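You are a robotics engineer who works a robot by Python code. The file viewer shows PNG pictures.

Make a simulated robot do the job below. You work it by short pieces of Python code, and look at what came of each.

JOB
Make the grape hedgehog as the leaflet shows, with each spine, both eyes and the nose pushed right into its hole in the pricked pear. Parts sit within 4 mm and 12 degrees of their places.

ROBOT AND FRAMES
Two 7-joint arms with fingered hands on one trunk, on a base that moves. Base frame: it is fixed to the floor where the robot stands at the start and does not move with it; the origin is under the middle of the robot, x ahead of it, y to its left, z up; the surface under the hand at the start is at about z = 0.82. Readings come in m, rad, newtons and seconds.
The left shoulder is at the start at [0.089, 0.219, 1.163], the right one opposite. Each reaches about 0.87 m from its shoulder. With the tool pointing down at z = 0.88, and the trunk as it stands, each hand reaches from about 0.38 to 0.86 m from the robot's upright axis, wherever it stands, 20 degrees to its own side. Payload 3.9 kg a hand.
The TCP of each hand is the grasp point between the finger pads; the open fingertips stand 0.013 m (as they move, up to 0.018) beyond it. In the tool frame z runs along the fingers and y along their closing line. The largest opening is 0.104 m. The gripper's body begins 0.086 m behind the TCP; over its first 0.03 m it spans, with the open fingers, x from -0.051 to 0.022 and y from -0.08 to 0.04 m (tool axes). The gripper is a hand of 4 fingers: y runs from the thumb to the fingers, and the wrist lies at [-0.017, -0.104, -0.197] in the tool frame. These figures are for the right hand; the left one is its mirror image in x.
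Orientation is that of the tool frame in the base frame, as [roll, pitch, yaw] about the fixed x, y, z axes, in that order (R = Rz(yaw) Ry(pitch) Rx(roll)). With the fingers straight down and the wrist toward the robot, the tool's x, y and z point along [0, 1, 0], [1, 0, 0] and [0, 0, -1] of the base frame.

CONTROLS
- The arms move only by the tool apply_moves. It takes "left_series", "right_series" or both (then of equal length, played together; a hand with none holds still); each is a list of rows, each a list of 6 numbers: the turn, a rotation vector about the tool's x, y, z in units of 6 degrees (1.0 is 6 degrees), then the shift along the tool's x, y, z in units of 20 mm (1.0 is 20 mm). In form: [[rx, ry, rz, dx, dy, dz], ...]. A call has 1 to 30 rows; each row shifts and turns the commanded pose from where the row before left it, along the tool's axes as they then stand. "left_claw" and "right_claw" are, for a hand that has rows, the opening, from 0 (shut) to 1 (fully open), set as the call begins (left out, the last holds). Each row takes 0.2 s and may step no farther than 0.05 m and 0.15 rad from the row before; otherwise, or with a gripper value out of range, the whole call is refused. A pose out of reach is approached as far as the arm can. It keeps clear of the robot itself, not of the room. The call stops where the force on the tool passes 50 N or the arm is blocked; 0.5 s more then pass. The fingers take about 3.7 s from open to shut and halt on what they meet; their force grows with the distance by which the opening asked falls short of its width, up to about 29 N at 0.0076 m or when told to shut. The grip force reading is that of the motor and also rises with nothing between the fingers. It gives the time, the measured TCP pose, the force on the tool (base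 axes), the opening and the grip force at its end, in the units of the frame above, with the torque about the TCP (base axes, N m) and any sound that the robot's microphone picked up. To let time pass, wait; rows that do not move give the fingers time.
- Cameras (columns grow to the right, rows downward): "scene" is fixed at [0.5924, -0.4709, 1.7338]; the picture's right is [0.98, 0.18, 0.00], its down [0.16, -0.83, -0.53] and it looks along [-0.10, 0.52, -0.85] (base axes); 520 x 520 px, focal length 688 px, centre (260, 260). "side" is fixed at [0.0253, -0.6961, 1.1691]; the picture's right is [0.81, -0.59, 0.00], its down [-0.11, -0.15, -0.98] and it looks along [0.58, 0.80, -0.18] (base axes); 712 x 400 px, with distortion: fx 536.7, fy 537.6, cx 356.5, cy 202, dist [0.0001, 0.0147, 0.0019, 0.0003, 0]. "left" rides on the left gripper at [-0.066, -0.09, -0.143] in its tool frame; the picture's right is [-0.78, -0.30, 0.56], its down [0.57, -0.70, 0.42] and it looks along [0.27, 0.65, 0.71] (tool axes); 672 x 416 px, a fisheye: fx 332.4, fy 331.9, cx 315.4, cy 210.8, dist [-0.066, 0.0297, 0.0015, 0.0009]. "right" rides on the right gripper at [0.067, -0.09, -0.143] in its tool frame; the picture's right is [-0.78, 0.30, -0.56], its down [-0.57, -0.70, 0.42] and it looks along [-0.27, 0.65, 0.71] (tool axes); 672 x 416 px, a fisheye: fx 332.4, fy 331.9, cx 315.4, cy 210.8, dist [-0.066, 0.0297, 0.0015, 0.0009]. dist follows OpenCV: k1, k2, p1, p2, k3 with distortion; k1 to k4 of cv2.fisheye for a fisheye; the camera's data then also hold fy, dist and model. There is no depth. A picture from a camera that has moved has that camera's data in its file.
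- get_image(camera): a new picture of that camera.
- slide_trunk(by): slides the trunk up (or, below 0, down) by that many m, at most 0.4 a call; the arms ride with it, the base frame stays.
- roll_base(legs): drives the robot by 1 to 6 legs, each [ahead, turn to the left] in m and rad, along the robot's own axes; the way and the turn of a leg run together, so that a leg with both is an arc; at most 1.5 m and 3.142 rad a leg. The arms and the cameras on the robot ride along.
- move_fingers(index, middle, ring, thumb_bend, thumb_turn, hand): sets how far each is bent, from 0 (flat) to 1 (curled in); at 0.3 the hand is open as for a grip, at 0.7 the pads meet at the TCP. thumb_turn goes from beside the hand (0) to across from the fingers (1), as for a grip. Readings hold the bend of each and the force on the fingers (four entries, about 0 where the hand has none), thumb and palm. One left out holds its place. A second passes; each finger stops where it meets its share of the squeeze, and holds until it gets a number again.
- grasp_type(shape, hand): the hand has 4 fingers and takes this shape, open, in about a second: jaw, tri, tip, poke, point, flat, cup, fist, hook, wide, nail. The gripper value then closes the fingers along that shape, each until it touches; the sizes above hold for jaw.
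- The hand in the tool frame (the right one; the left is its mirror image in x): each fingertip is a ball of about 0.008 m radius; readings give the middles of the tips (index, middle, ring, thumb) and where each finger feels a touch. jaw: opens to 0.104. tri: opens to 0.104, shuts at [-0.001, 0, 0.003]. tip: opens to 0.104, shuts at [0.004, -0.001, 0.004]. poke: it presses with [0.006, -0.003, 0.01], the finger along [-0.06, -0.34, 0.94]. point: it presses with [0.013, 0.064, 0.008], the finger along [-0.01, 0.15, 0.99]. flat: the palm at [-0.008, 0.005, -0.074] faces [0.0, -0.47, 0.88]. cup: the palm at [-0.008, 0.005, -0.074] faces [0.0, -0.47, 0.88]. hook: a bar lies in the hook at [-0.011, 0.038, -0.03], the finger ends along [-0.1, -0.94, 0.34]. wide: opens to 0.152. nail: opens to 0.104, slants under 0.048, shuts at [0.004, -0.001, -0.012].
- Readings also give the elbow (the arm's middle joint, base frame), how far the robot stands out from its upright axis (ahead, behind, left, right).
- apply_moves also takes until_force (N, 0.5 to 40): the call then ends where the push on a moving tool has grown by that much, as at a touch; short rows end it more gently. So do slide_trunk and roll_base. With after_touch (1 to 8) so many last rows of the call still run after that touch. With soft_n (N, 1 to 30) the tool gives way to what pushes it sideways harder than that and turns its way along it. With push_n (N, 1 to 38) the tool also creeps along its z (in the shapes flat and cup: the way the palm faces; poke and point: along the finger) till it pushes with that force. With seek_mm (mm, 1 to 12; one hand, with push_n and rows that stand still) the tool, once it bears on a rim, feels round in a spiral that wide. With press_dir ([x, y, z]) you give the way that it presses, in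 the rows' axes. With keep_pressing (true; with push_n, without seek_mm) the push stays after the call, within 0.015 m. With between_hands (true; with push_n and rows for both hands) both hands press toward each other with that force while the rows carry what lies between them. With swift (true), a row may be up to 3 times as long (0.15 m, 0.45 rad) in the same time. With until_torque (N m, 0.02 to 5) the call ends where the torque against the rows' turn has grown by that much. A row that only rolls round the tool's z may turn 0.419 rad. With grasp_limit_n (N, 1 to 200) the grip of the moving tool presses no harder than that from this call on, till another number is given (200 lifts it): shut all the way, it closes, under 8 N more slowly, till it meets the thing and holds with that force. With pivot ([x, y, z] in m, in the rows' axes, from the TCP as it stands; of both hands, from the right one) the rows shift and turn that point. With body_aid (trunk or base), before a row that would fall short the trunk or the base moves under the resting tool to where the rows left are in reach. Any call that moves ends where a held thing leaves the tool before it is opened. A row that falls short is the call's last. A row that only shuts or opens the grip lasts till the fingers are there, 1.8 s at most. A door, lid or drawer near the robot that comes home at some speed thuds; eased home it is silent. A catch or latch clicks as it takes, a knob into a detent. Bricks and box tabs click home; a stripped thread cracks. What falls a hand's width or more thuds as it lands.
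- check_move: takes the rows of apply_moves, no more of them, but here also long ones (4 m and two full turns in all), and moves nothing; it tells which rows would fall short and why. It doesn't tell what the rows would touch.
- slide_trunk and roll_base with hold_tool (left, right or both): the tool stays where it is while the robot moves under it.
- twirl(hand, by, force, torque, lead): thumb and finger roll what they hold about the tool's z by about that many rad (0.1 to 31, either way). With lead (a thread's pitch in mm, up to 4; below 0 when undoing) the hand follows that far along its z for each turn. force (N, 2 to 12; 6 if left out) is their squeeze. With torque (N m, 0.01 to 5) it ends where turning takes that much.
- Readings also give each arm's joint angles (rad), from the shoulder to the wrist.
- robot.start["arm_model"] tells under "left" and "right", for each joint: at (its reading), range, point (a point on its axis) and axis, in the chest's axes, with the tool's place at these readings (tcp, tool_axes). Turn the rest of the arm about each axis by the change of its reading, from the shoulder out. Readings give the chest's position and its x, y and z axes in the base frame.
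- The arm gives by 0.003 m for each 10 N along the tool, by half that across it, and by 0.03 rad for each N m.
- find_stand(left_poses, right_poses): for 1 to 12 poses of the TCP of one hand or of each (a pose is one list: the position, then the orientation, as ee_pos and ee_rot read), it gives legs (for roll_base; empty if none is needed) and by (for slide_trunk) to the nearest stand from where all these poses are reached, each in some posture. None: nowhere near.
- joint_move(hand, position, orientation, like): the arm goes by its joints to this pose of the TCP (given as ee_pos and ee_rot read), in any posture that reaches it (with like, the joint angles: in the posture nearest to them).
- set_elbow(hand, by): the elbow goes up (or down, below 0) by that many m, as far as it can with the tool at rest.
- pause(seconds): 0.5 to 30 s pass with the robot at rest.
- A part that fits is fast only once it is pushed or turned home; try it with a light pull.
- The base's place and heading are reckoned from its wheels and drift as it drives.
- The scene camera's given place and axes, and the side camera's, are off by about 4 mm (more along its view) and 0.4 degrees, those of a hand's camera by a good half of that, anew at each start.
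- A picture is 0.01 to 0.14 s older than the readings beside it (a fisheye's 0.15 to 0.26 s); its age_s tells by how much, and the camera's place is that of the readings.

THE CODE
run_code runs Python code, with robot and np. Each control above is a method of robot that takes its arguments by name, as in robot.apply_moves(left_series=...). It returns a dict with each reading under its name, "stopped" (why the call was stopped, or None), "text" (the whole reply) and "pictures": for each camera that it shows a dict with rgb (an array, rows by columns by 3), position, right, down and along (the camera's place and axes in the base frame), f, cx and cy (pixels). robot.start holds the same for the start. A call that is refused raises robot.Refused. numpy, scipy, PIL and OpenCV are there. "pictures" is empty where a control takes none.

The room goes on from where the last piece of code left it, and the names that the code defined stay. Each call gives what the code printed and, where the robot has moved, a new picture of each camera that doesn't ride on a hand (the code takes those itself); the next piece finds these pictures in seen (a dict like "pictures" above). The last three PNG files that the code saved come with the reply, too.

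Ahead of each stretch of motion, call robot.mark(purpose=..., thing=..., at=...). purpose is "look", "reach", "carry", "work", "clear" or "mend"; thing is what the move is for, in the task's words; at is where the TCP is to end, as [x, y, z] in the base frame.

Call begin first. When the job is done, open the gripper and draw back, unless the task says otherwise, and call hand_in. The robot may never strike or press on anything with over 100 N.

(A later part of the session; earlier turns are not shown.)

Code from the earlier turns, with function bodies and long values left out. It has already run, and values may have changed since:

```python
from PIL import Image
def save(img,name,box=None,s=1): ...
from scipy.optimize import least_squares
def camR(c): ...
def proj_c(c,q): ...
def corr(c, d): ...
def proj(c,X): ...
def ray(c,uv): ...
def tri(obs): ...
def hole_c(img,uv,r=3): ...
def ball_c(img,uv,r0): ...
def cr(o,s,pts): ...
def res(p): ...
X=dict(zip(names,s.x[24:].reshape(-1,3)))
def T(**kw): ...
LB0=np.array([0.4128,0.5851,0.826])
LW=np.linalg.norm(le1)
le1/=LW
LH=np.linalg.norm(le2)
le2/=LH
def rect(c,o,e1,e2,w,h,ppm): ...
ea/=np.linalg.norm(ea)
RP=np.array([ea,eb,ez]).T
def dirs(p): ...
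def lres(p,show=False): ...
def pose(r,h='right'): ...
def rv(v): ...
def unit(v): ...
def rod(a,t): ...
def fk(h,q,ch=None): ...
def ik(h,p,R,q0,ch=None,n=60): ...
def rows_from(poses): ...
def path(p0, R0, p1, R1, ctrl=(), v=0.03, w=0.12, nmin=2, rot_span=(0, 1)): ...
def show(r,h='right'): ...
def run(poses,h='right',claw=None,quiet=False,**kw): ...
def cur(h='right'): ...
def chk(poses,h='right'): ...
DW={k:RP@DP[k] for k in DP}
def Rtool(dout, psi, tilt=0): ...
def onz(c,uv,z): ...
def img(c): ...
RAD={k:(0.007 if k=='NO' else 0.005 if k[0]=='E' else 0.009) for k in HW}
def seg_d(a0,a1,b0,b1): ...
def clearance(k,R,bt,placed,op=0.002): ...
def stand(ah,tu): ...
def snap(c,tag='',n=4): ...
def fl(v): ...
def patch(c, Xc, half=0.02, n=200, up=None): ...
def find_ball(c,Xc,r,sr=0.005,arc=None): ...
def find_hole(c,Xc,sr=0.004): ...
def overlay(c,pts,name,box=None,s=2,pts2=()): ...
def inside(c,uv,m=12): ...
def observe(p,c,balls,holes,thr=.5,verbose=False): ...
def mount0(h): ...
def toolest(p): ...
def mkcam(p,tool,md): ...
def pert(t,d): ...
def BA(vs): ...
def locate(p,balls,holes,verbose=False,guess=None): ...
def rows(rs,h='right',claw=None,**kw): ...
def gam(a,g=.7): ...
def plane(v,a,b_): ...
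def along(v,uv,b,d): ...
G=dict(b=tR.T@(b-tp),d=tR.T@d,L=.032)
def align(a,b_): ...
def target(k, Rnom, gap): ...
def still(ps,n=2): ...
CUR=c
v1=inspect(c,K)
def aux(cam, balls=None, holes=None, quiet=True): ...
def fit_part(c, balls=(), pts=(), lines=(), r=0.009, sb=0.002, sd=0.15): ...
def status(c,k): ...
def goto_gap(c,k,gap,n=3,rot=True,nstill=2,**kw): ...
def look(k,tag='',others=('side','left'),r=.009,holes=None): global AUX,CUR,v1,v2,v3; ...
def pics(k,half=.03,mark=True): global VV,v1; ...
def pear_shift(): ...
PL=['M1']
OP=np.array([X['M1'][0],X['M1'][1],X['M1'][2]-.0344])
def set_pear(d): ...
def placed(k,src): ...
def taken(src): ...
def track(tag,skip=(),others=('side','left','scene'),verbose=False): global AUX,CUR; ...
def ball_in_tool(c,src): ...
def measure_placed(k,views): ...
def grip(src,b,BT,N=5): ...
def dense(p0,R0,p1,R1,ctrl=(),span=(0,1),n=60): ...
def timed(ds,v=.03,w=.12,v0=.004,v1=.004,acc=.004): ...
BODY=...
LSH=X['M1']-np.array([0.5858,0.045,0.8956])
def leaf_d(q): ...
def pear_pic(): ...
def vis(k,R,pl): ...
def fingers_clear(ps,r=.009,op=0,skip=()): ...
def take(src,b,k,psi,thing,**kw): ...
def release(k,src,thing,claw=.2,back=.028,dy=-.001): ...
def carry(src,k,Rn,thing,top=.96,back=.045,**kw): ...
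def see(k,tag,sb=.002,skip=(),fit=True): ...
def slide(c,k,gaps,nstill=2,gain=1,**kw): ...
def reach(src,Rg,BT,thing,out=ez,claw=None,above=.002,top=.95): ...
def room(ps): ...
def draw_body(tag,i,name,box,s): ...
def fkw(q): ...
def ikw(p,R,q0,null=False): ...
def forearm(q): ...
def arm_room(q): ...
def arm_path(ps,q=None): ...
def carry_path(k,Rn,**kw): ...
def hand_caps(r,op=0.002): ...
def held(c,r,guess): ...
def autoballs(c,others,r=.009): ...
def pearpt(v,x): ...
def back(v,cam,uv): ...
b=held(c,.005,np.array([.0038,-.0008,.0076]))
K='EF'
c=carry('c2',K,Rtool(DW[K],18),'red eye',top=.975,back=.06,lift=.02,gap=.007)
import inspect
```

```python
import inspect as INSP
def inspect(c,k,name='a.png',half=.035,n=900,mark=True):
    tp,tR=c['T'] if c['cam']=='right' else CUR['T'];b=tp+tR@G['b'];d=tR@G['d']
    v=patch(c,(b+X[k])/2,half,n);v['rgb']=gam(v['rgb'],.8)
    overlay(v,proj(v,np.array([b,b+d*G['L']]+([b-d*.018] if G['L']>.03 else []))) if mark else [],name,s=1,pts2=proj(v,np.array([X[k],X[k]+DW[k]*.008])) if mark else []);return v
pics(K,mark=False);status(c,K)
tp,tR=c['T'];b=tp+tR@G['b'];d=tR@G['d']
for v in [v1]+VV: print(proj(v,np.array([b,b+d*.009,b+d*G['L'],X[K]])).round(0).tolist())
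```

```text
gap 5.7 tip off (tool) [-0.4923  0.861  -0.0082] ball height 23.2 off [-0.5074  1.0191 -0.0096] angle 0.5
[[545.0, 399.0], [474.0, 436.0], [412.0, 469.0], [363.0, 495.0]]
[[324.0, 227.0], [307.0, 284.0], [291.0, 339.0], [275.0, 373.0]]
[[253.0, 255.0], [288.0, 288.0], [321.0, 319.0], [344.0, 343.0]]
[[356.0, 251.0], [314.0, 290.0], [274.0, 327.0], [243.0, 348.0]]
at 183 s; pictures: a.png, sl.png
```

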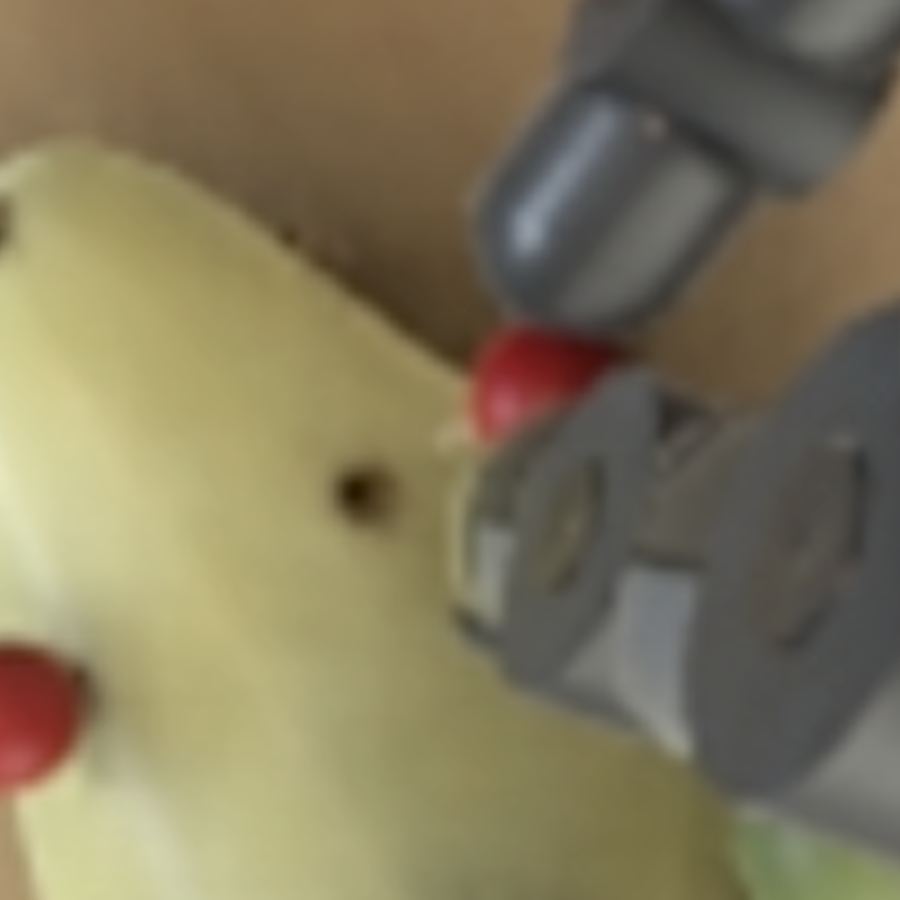

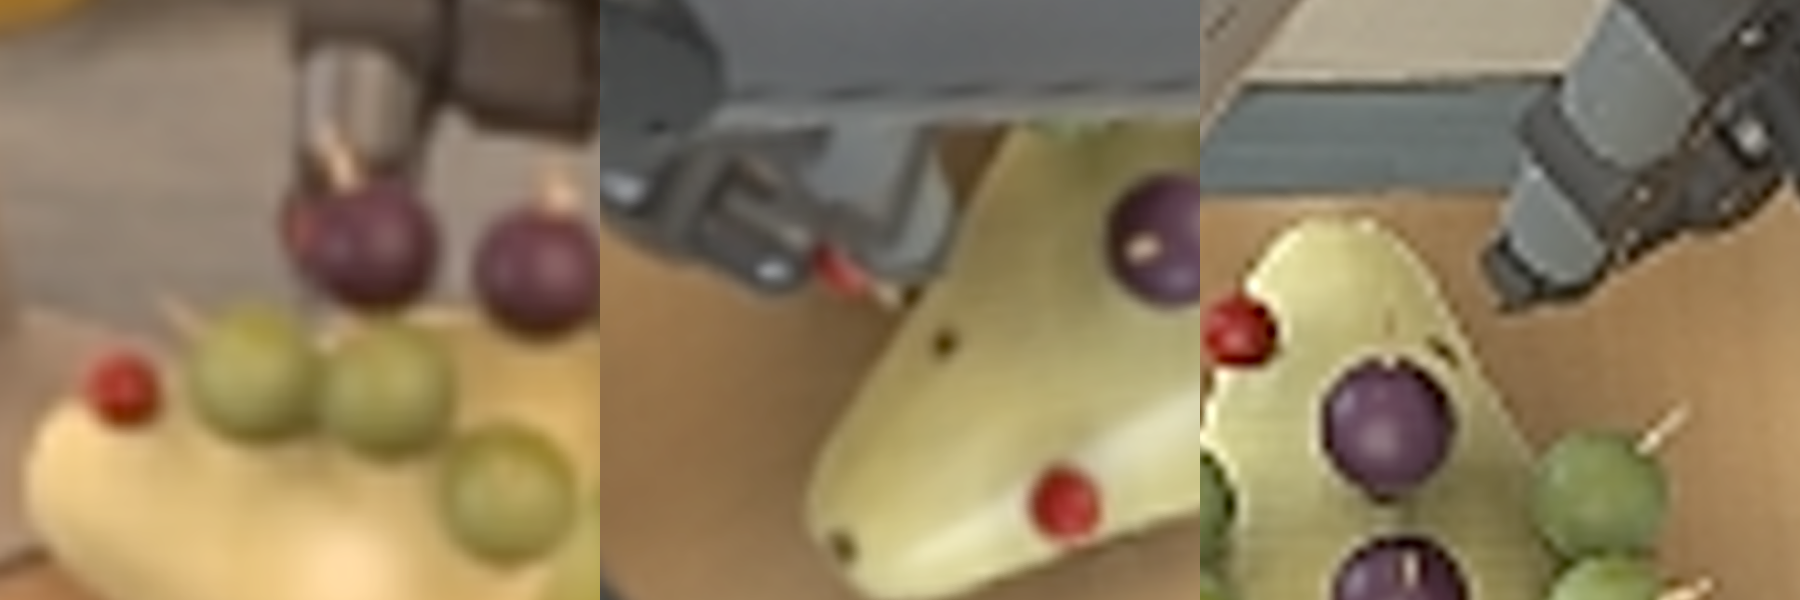

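```python
def avg(cam,n=8):
    return np.mean([robot.get_image(camera=cam)['pictures'][cam]['rgb'].astype(float) for i in range(n)],0)
def enh(c,k,cam,half=.016,n=700):
    tp,tR=CUR['T'];b=tp+tR@G['b']
    A=avg(cam);v=patch(dict(c,rgb=A.astype(np.float32)),(b+X[k])/2,half,n);I=v['rgb'].astype(float)
    return v,I
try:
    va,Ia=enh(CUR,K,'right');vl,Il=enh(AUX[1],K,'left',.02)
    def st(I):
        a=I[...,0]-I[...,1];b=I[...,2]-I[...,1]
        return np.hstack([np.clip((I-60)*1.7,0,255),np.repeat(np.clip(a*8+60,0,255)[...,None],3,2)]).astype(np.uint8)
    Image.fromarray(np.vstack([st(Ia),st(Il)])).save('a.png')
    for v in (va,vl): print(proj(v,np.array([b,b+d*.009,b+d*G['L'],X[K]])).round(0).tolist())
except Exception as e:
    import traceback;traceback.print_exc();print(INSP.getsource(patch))
```

```text
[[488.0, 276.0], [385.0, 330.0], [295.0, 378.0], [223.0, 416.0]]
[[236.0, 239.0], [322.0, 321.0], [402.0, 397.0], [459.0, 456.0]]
at 183 s; pictures: a.png
```

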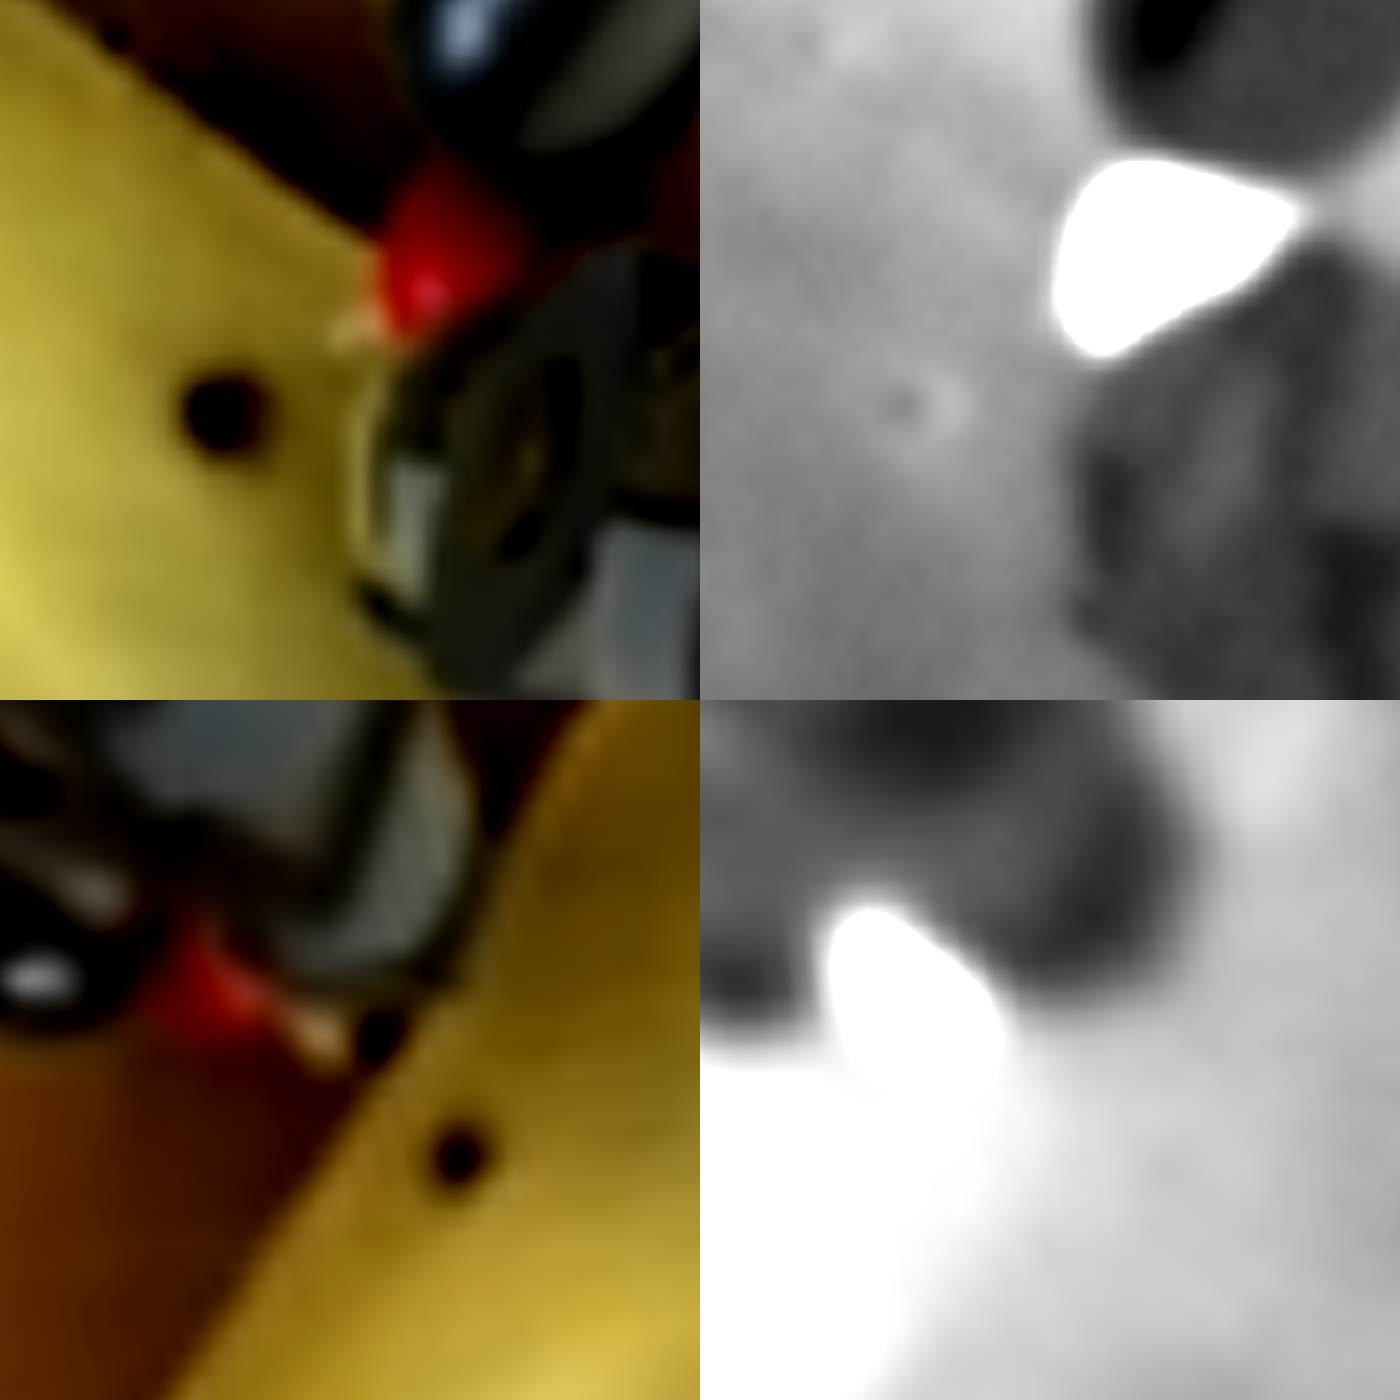

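```python
fit_part(c,[(v1,(547,399),.25)],lines=[(va,(350,337),.4),(vl,(318,338),.5)],sb=.0008,sd=.08);status(c,K)
robot.mark(purpose='work',thing='red eye',at=fl(target(K,c['T'][1],RAD[K]-G['L'])[0]))
r=goto_gap(c,K,0.0005,n=3,rot=False)
c=see(K,'mouth ',fit=False)
```

```text
part b [ 4.1898 -0.8147  7.5924] d [0.0523 0.0069 0.9986] res [-0.2 -0.1  0.  -0.2  0.7]
gap 5.9 tip off (tool) [ 0.4049  0.9988 -0.0087] ball height 23.3 off [-0.5248  1.0356 -0.0098] angle 3.0
t 183.8 stop None pos [0.5991, 0.1062, 0.8967] rot [-2.447, -0.048, 2.153] F [0.1, 0.1, 0.1] w 0.0077 gf 4.8 ff [3.6, 0.0, 0.1, 0.0, 3.4, 0.1]
  | left_mean force: [0.31, 0.3, 0.16]
  | right_mean force: [-0.01, -0.02, 0.08]
  | right_touch: [[0.0055, 0.0038, 0.0055], -, -, [0.0025, -0.0042, 0.0058]]
  | right joints allow a turn about the tool's z of: [1.222, -0.873]
track mouth EF tool [ 0.5  0.4  0.9  0.1 -0.2 -0.9] pear deg [ 0.9  0.  -0.5] mm [-0.6 -1.6  0. ]
    right: pEN,pN2,pF1,pM0,pN1,pM2,pM1,pN0,hc0 (0.25) | side: pEN,pN2,c3,pM1 (0.08) | left: pEN,pM0,pN1,pN0,hc2 (0.38) | scene: pEN,pN2,c3,pM0,pM2,pM1,hc1,ha1,hb1,hc2,hb0,ha2,hb3,ha3,hc0,hb2,ha0 (0.16)
[[0.0082, 0.0093, 0.0037], [-0.0008, -0.0097, 0.0027]]
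ball: right [298.2 274.3] 4.93 0.85; 
gap 0.3 tip off (tool) [-0.228  -0.6851  0.0064] ball height 17.7 off [-1.1635 -0.6349  0.0048] angle 3.1
at 184 s; pictures: scene, side, a.png, sl.png
```

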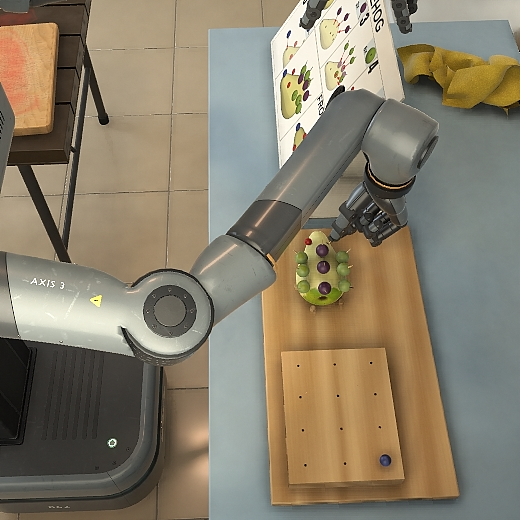

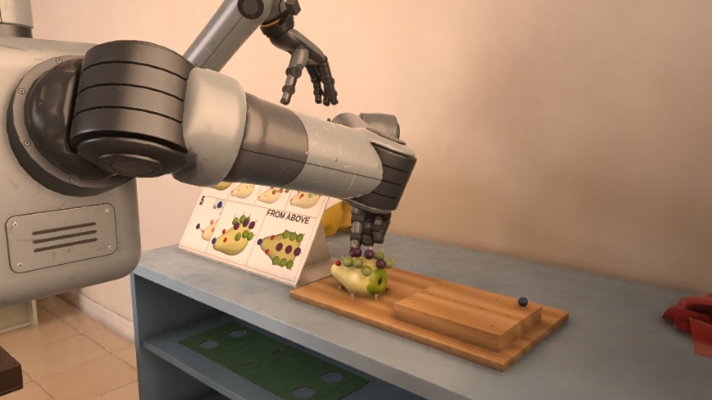

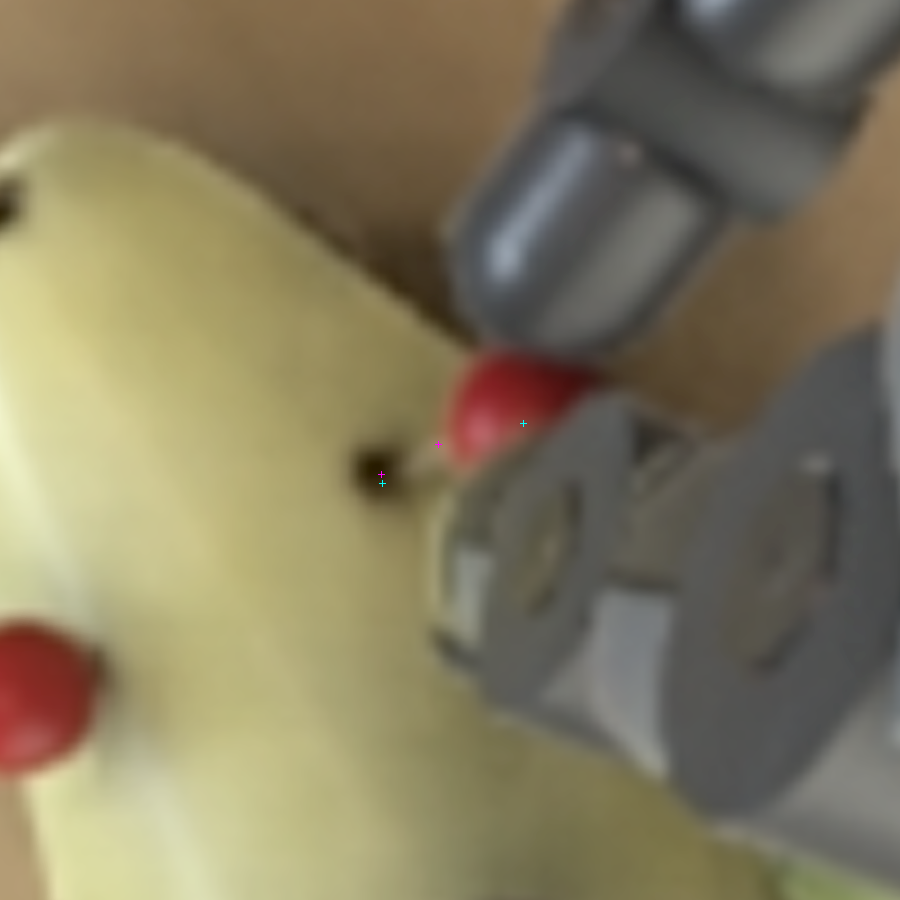

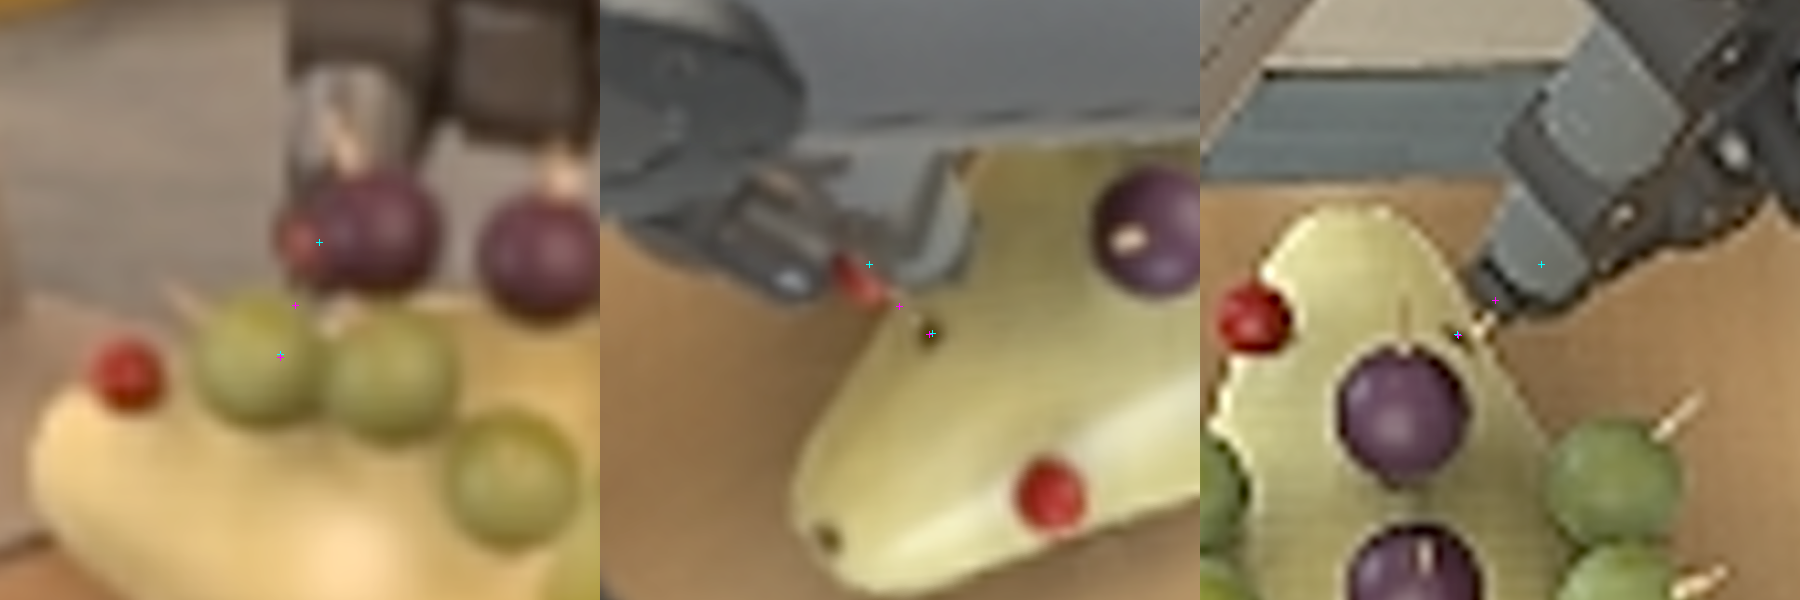

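```python
va,Ia=enh(CUR,K,'right',.016,600);vl,Il=enh(AUX[1],K,'left',.016,600);vs,Is=enh(AUX[2],K,'scene',.016,600)
tp,tR=c['T'];b=tp+tR@G['b'];d=tR@G['d']
Image.fromarray(np.hstack([np.clip((Ia-40)*1.5,0,255),np.clip((Il-40)*1.5,0,255),np.clip(Is,0,255)]).astype(np.uint8)).save('a.png')
for v in (va,vl,vs): print(proj(v,np.array([b,b+d*.009,b+d*G['L'],X[K]])).round(0).tolist(), tR.T@unit(X[K]-v['position']))
```

```text
[[392.0, 266.0], [298.0, 306.0], [215.0, 342.0], [214.0, 331.0]] [-0.2973  0.4544  0.8397]
[[220.0, 207.0], [306.0, 300.0], [385.0, 387.0], [377.0, 390.0]] [-0.2299  0.6893  0.6871]
[[409.0, 207.0], [295.0, 302.0], [188.0, 391.0], [191.0, 392.0]] [0.426  0.7768 0.4638]
at 184 s; pictures: a.png
```

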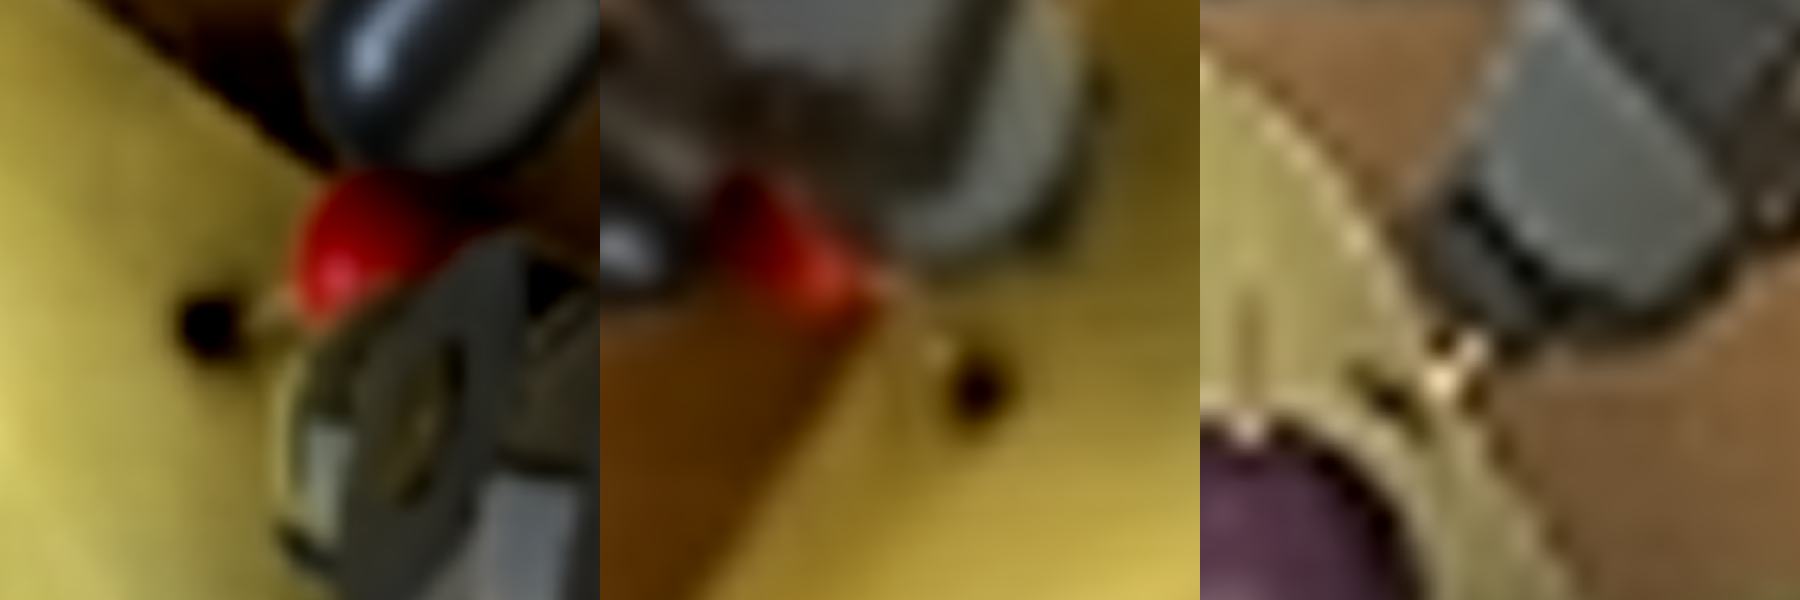

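```python
G0_=dict(G)
fit_part(c,[(va,(392,266),.25)],lines=[(va,(265,319),.35),(vl,(335,345),.5),(vs,(241,380),.45),(vs,(270,348),.6)],sb=.0008,sd=.1);status(c,K)
# free triangulation of the visible end
s_=least_squares(lambda x:np.r_[proj(va,x)[0]-(258,321),proj(vl,x)[0]-(338,349),proj(vs,x)[0]-(238,384)],X[K],x_scale=.001)
print('visible end rel hole (tool)',tR.T@(s_.x-X[K])*1000,s_.fun.round(0),'rel ball',tR.T@(s_.x-tp)*1000-G['b']*1000)
```

```text
part b [ 4.1125 -0.7145  7.699 ] d [0.0126 0.0824 0.9965] res [-0.   0.1 -0.  -0.4  1.3 -0.4 -0.1]
gap 0.2 tip off (tool) [-0.9997  0.7351 -0.0084] ball height 17.6 off [-1.2407 -0.5358  0.0038] angle 4.2
visible end rel hole (tool) [-0.9999  1.0411 -2.4175] [-2. -8. 11. -1.  3. -3.] rel ball [ 0.2198  1.7498 15.2156]
at 184 s; pictures: none, as the robot has not moved
```

```python
r=slide(c,K,[-.5,-2.5,-5,-8,-10.5,-12,-13.3],until_force=2,gain=.8)
c=see(K,'in ',fit=False)
```

```text
t 186.6 stop None pos [0.5906, 0.1015, 0.8866] rot [-2.447, -0.048, 2.153] F [0.3, 0.9, 0.5] w 0.0081 gf 5.3 ff [4.0, 0.0, 0.0, 0.1, 3.9, 0.1]
  | left_mean force: [0.16, -0.07, 0.16]
  | right_mean force: [0.27, 0.83, 0.95]
  | right_touch: [[0.006, 0.004, 0.0056], -, -, [0.0014, -0.0047, 0.0059]]
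  | right joints allow a turn about the tool's z of: [1.396, -1.047]
track in EF tool [ 0.3  0.6  2.9  0.8  0.9 -1.2] pear deg [ 1.2  0.1 -0.4] mm [ 0.3 -1.8 -0.5]
    right: pEN,pN2,pF1,pM0,pN1,pM2,pM1,pN0,hc0 (0.34) | side: pEN,pN2,c3 (0.21) | left: pEN,pN1,hc1,hc2 (0.50) | scene: pEN,pN2,c3,pM0,pN1,pM2,pM1,hc1,ha1,hb1,hc2,hb0,ha2,hb3,ha3,hc0,hb2,ha0 (0.18)
[[0.0082, 0.0093, 0.0037], [-0.0008, -0.0097, 0.0027]]
ball: right [296.6 271.7] 3.48 0.63; 
gap -12.9 tip off (tool) [ 0.2535  1.6204 -0.0247] ball height 4.5 off [ 0.0164  0.4468 -0.0068] angle 3.9
at 187 s; pictures: scene, side, a.png, sl.png
```

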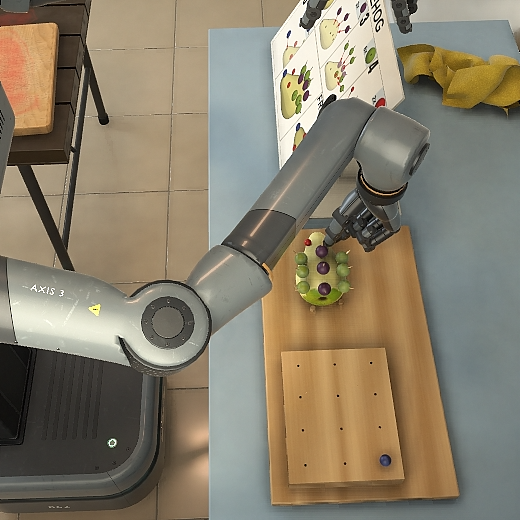

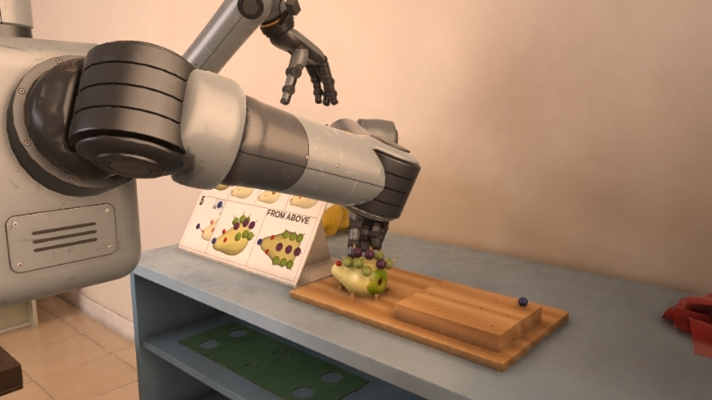

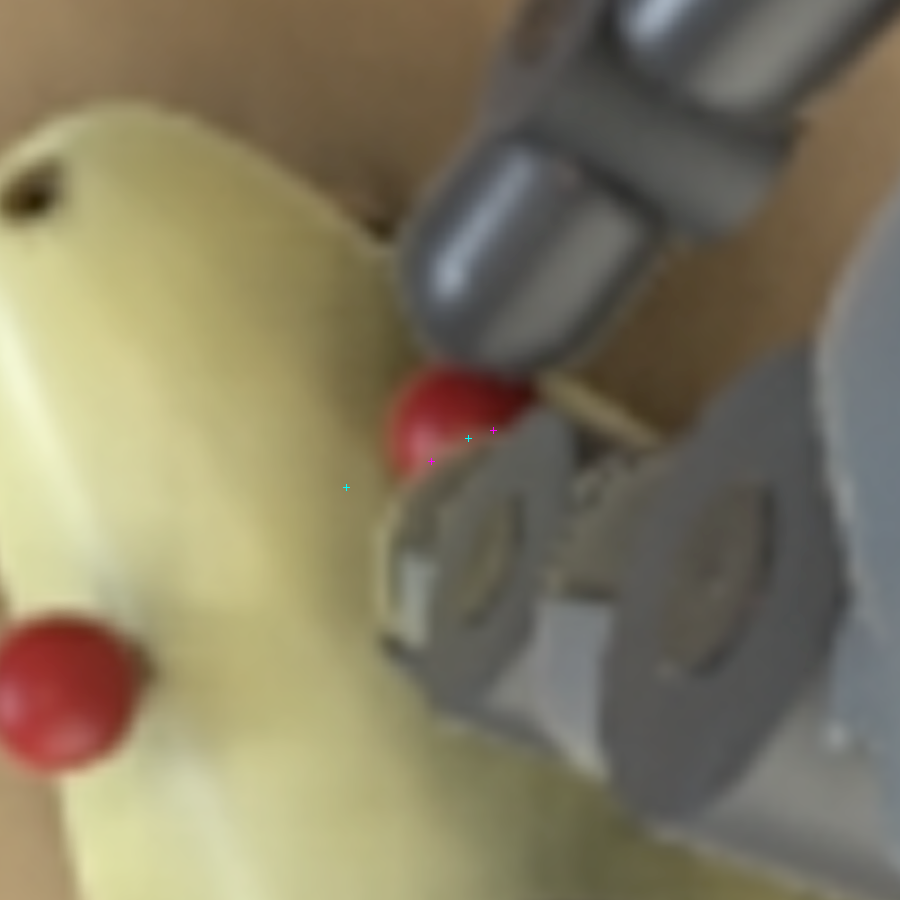

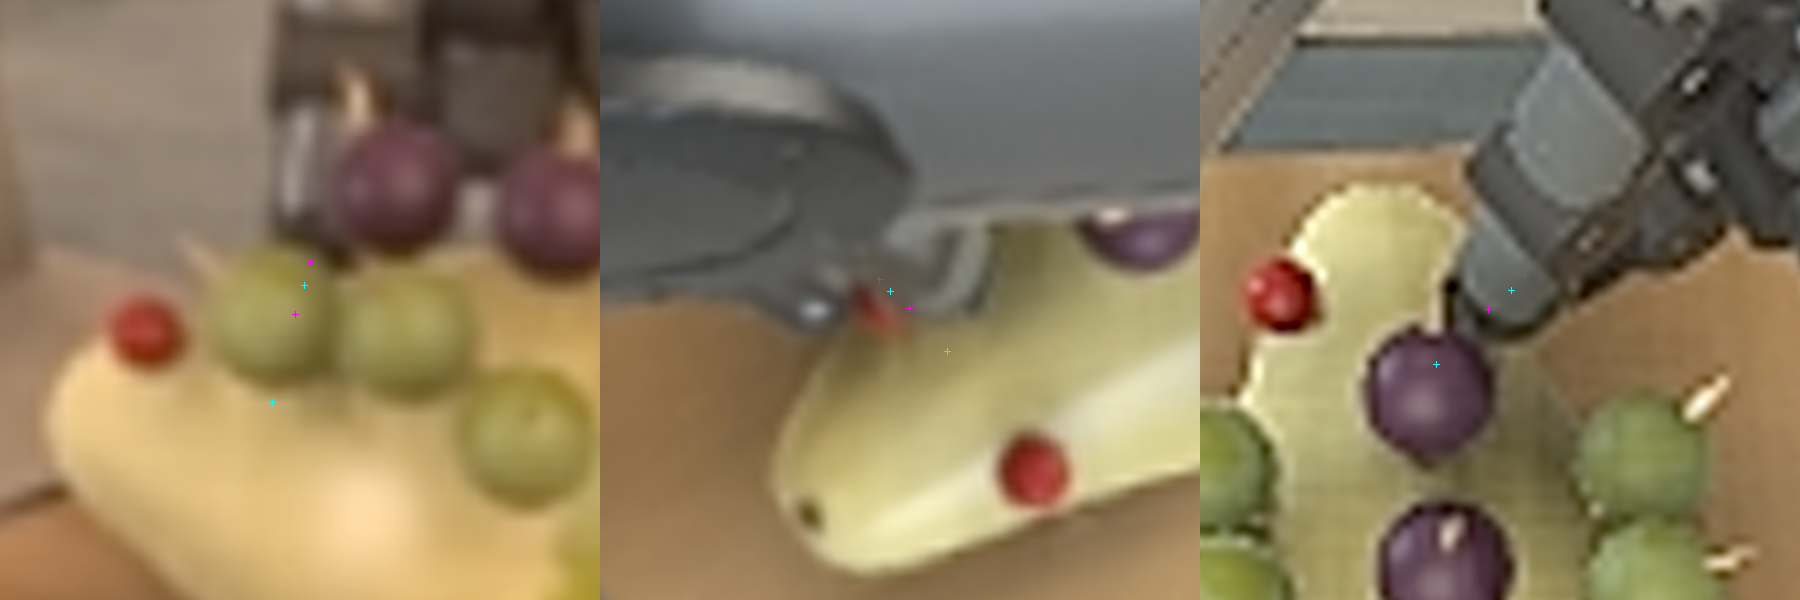

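```python
release('EF','c2','red eye',claw=.14,back=.022,dy=0)
c=track('after EF');
for k in PL: measure_placed(k,AUX+[CUR])
pear_pic();save(gam(c['rgb']),'a.png')
```

```text
release clearance 7.9
t 188.8 stop None pos [0.6017, 0.1085, 0.9031] rot [-2.446, -0.05, 2.155] F [0.5, 0.3, 0.3] w 0.0122 gf 0.1 ff [0.0, 0.0, 0.0, 0.1, 0.1, 0.0]
  | right joints allow a turn about the tool's z of: [1.222, -0.873]
[[0.0078, 0.0143, 0.0044], [-0.0114, -0.0041, -0.0455], [-0.0293, -0.0069, -0.0543], [-0.0014, -0.016, 0.003]]
track after EF tool [ 0.4  0.   1.7  0.8 -0.3 -1.5] pear deg [ 0.9  0.1 -0.4] mm [ 0.8 -2.1 -0. ]
    right: pEN,pN2,pF1,pM0,pN1,pM2,pM1,pN0,hc0 (0.25) | side: pEN,pN2,c3,pM2,pM1 (0.10) | left: pEN,pM0,pN1,pN0,hc2 (0.57) | scene: pEN,pN2,c3,pM0,pN1,pM2,pM1,hc1,ha1,hb2,hb1,hc2,hb0,ha2,hb3,ha3,hc0,ha0 (0.16)
M1 ['side', 'scene', 'right'] height 9.4 lateral [ 0.2  0.3 -0. ] res [ 0. -0. -0.  0. -0. -0.]
M0 ['side', 'left', 'scene', 'right'] height 9.8 lateral [-0.6  0.6 -0.3] res [-0.1  0.1 -0.1 -0.1 -0.1 -0.   0.   0. ]
M2 ['side', 'scene', 'right'] height 9.4 lateral [ 0.7  0.7 -0.7] res [-0.1  0.1 -0.  -0.1  0.1  0. ]
N1 ['left', 'scene', 'right'] height 9.8 lateral [ 0.4 -0.3 -0.3] res [-0.1 -0.2  0.1  0.1 -0.1  0. ]
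N2 ['side', 'left', 'scene', 'right'] height 9.5 lateral [ 0.5  0.1 -0.3] res [ 0.1  0.  -0.1  0.  -0.  -0.  -0.   0. ]
N0 ['side', 'left', 'scene', 'right'] height 9.7 lateral [ 0.1 -0.1 -0. ] res [-0.   0.  -0.1  0.  -0.3 -0.1  0.2 -0. ]
F1 not enough views
F2 not enough views
F0 not enough views
EN ['side', 'left', 'scene', 'right'] height 5.5 lateral [-0.8 -0.4 -0.5] res [-0.3  0.1 -0.  -0.1 -0.1 -0.1  0.1  0. ]
EF ['scene', 'right'] height 4.6 lateral [-0.6  1.  -0.9] res [-0.1 -0.   0.  -0. ]
at 189 s; pictures: scene, side, pear.png, a.png
```

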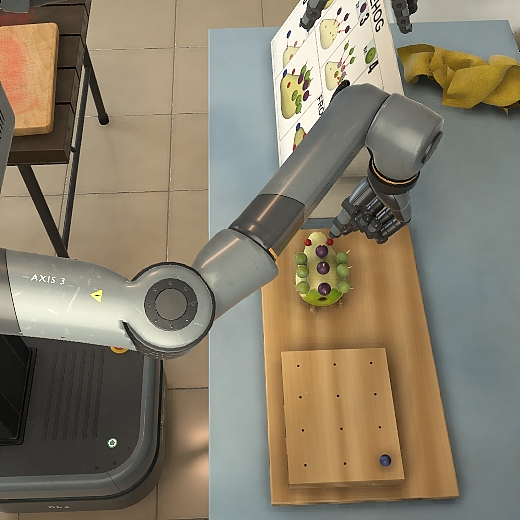

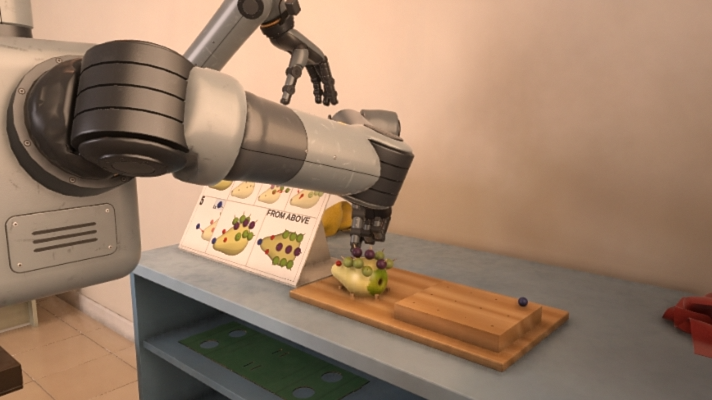

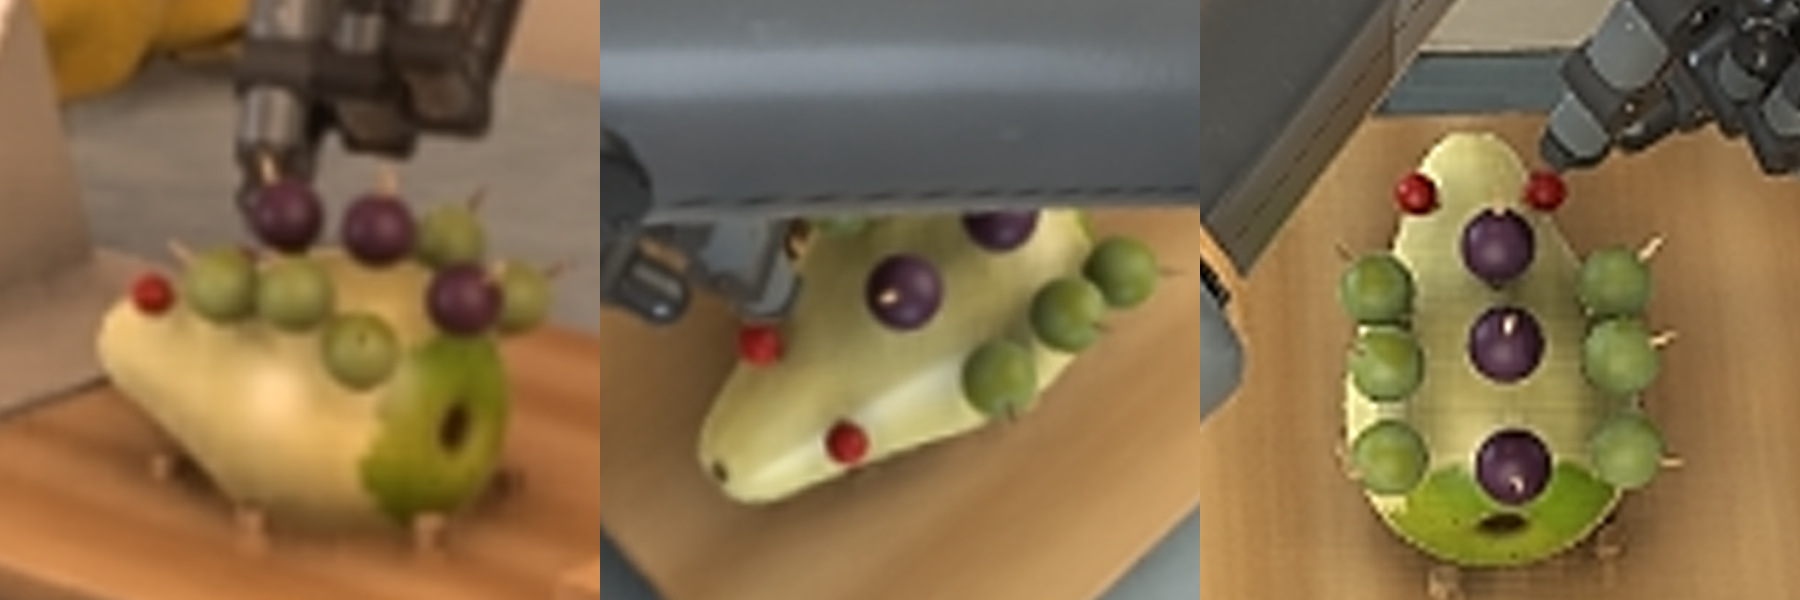

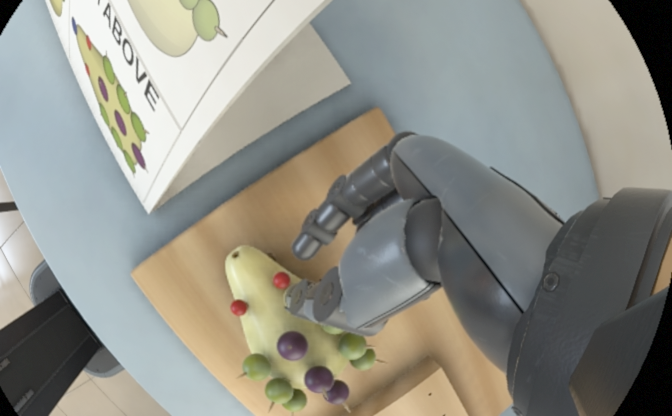

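```python
print('LB0',LB0,'LSH',LSH,'le1',le1,'le2',le2,LW,LH)
print('NO',X['NO'],DW['NO'],'ea',ea,'RP',RP,'OP',OP)
pf=lambda q:np.round(RP.T@(q-X['NO'])*1000,1)
for u,v in [(0,0),(LW,0),(0,LH),(LW,LH)]: print(u,v,pf(LB0+LSH+u*le1+v*le2))
print('DW in pear',RP.T@DW['NO'])
for k in PL: print(k,pf(X['p'+k]))
E=np.array([LB0+LSH+u*le1+v*le2 for u in (0,LW) for v in np.linspace(0,LH,12)]+[LB0+LSH+u*le1+v*le2 for v in (0,LH) for u in np.linspace(0,LW,12)])
overlay(dict(c,rgb=gam(c['rgb'])),proj(c,E),'a.png',s=2)
overlay(AUX[0],proj(AUX[0],E),'b.png',(150,100,450,320),4)
overlay(AUX[1],proj(AUX[1],E),'c.png',s=2)
```

```text
LB0 [0.4128 0.5851 0.826 ] LSH [-0.0021 -0.0018 -0.0005] le1 [ 0.2233 -0.9747  0.    ] le2 [0.4814 0.1103 0.8695] 0.4222641945512311 0.29936029635535394
NO [0.5634 0.1264 0.8668] [-0.1792  0.7648  0.6188] ea [ 0.2224 -0.975   0.    ] RP [[ 0.2224  0.975   0.    ]
 [-0.975   0.2224  0.    ]
 [ 0.     -0.      1.    ]] OP [0.5841 0.0432 0.8608]
0 0 [-479.5  -47.3  -41.3]
0.4222641945512311 0 [-57.3 -46.9 -41.3]
0 0.29936029635535394 [-479.7  100.5  219. ]
0.4222641945512311 0.29936029635535394 [-57.4 100.9 219. ]
DW in pear [-0.7855 -0.0047  0.6188]
M1 [88.1 -0.9 37.7]
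M0 [58.1 -0.2 35.3]
M2 [114.8  -0.7  25.1]
N1 [ 86.6 -29.3  27.7]
N2 [107.  -29.6  17.8]
N0 [ 63.5 -30.   24.9]
F1 [86.8 28.3 27.9]
F2 [107.1  27.9  19.5]
F0 [63.5 28.2 26.3]
EN [ 27.2 -16.5  12.3]
EF [27.6 16.2 12.2]
at 189 s; pictures: a.png, b.png, c.png
```

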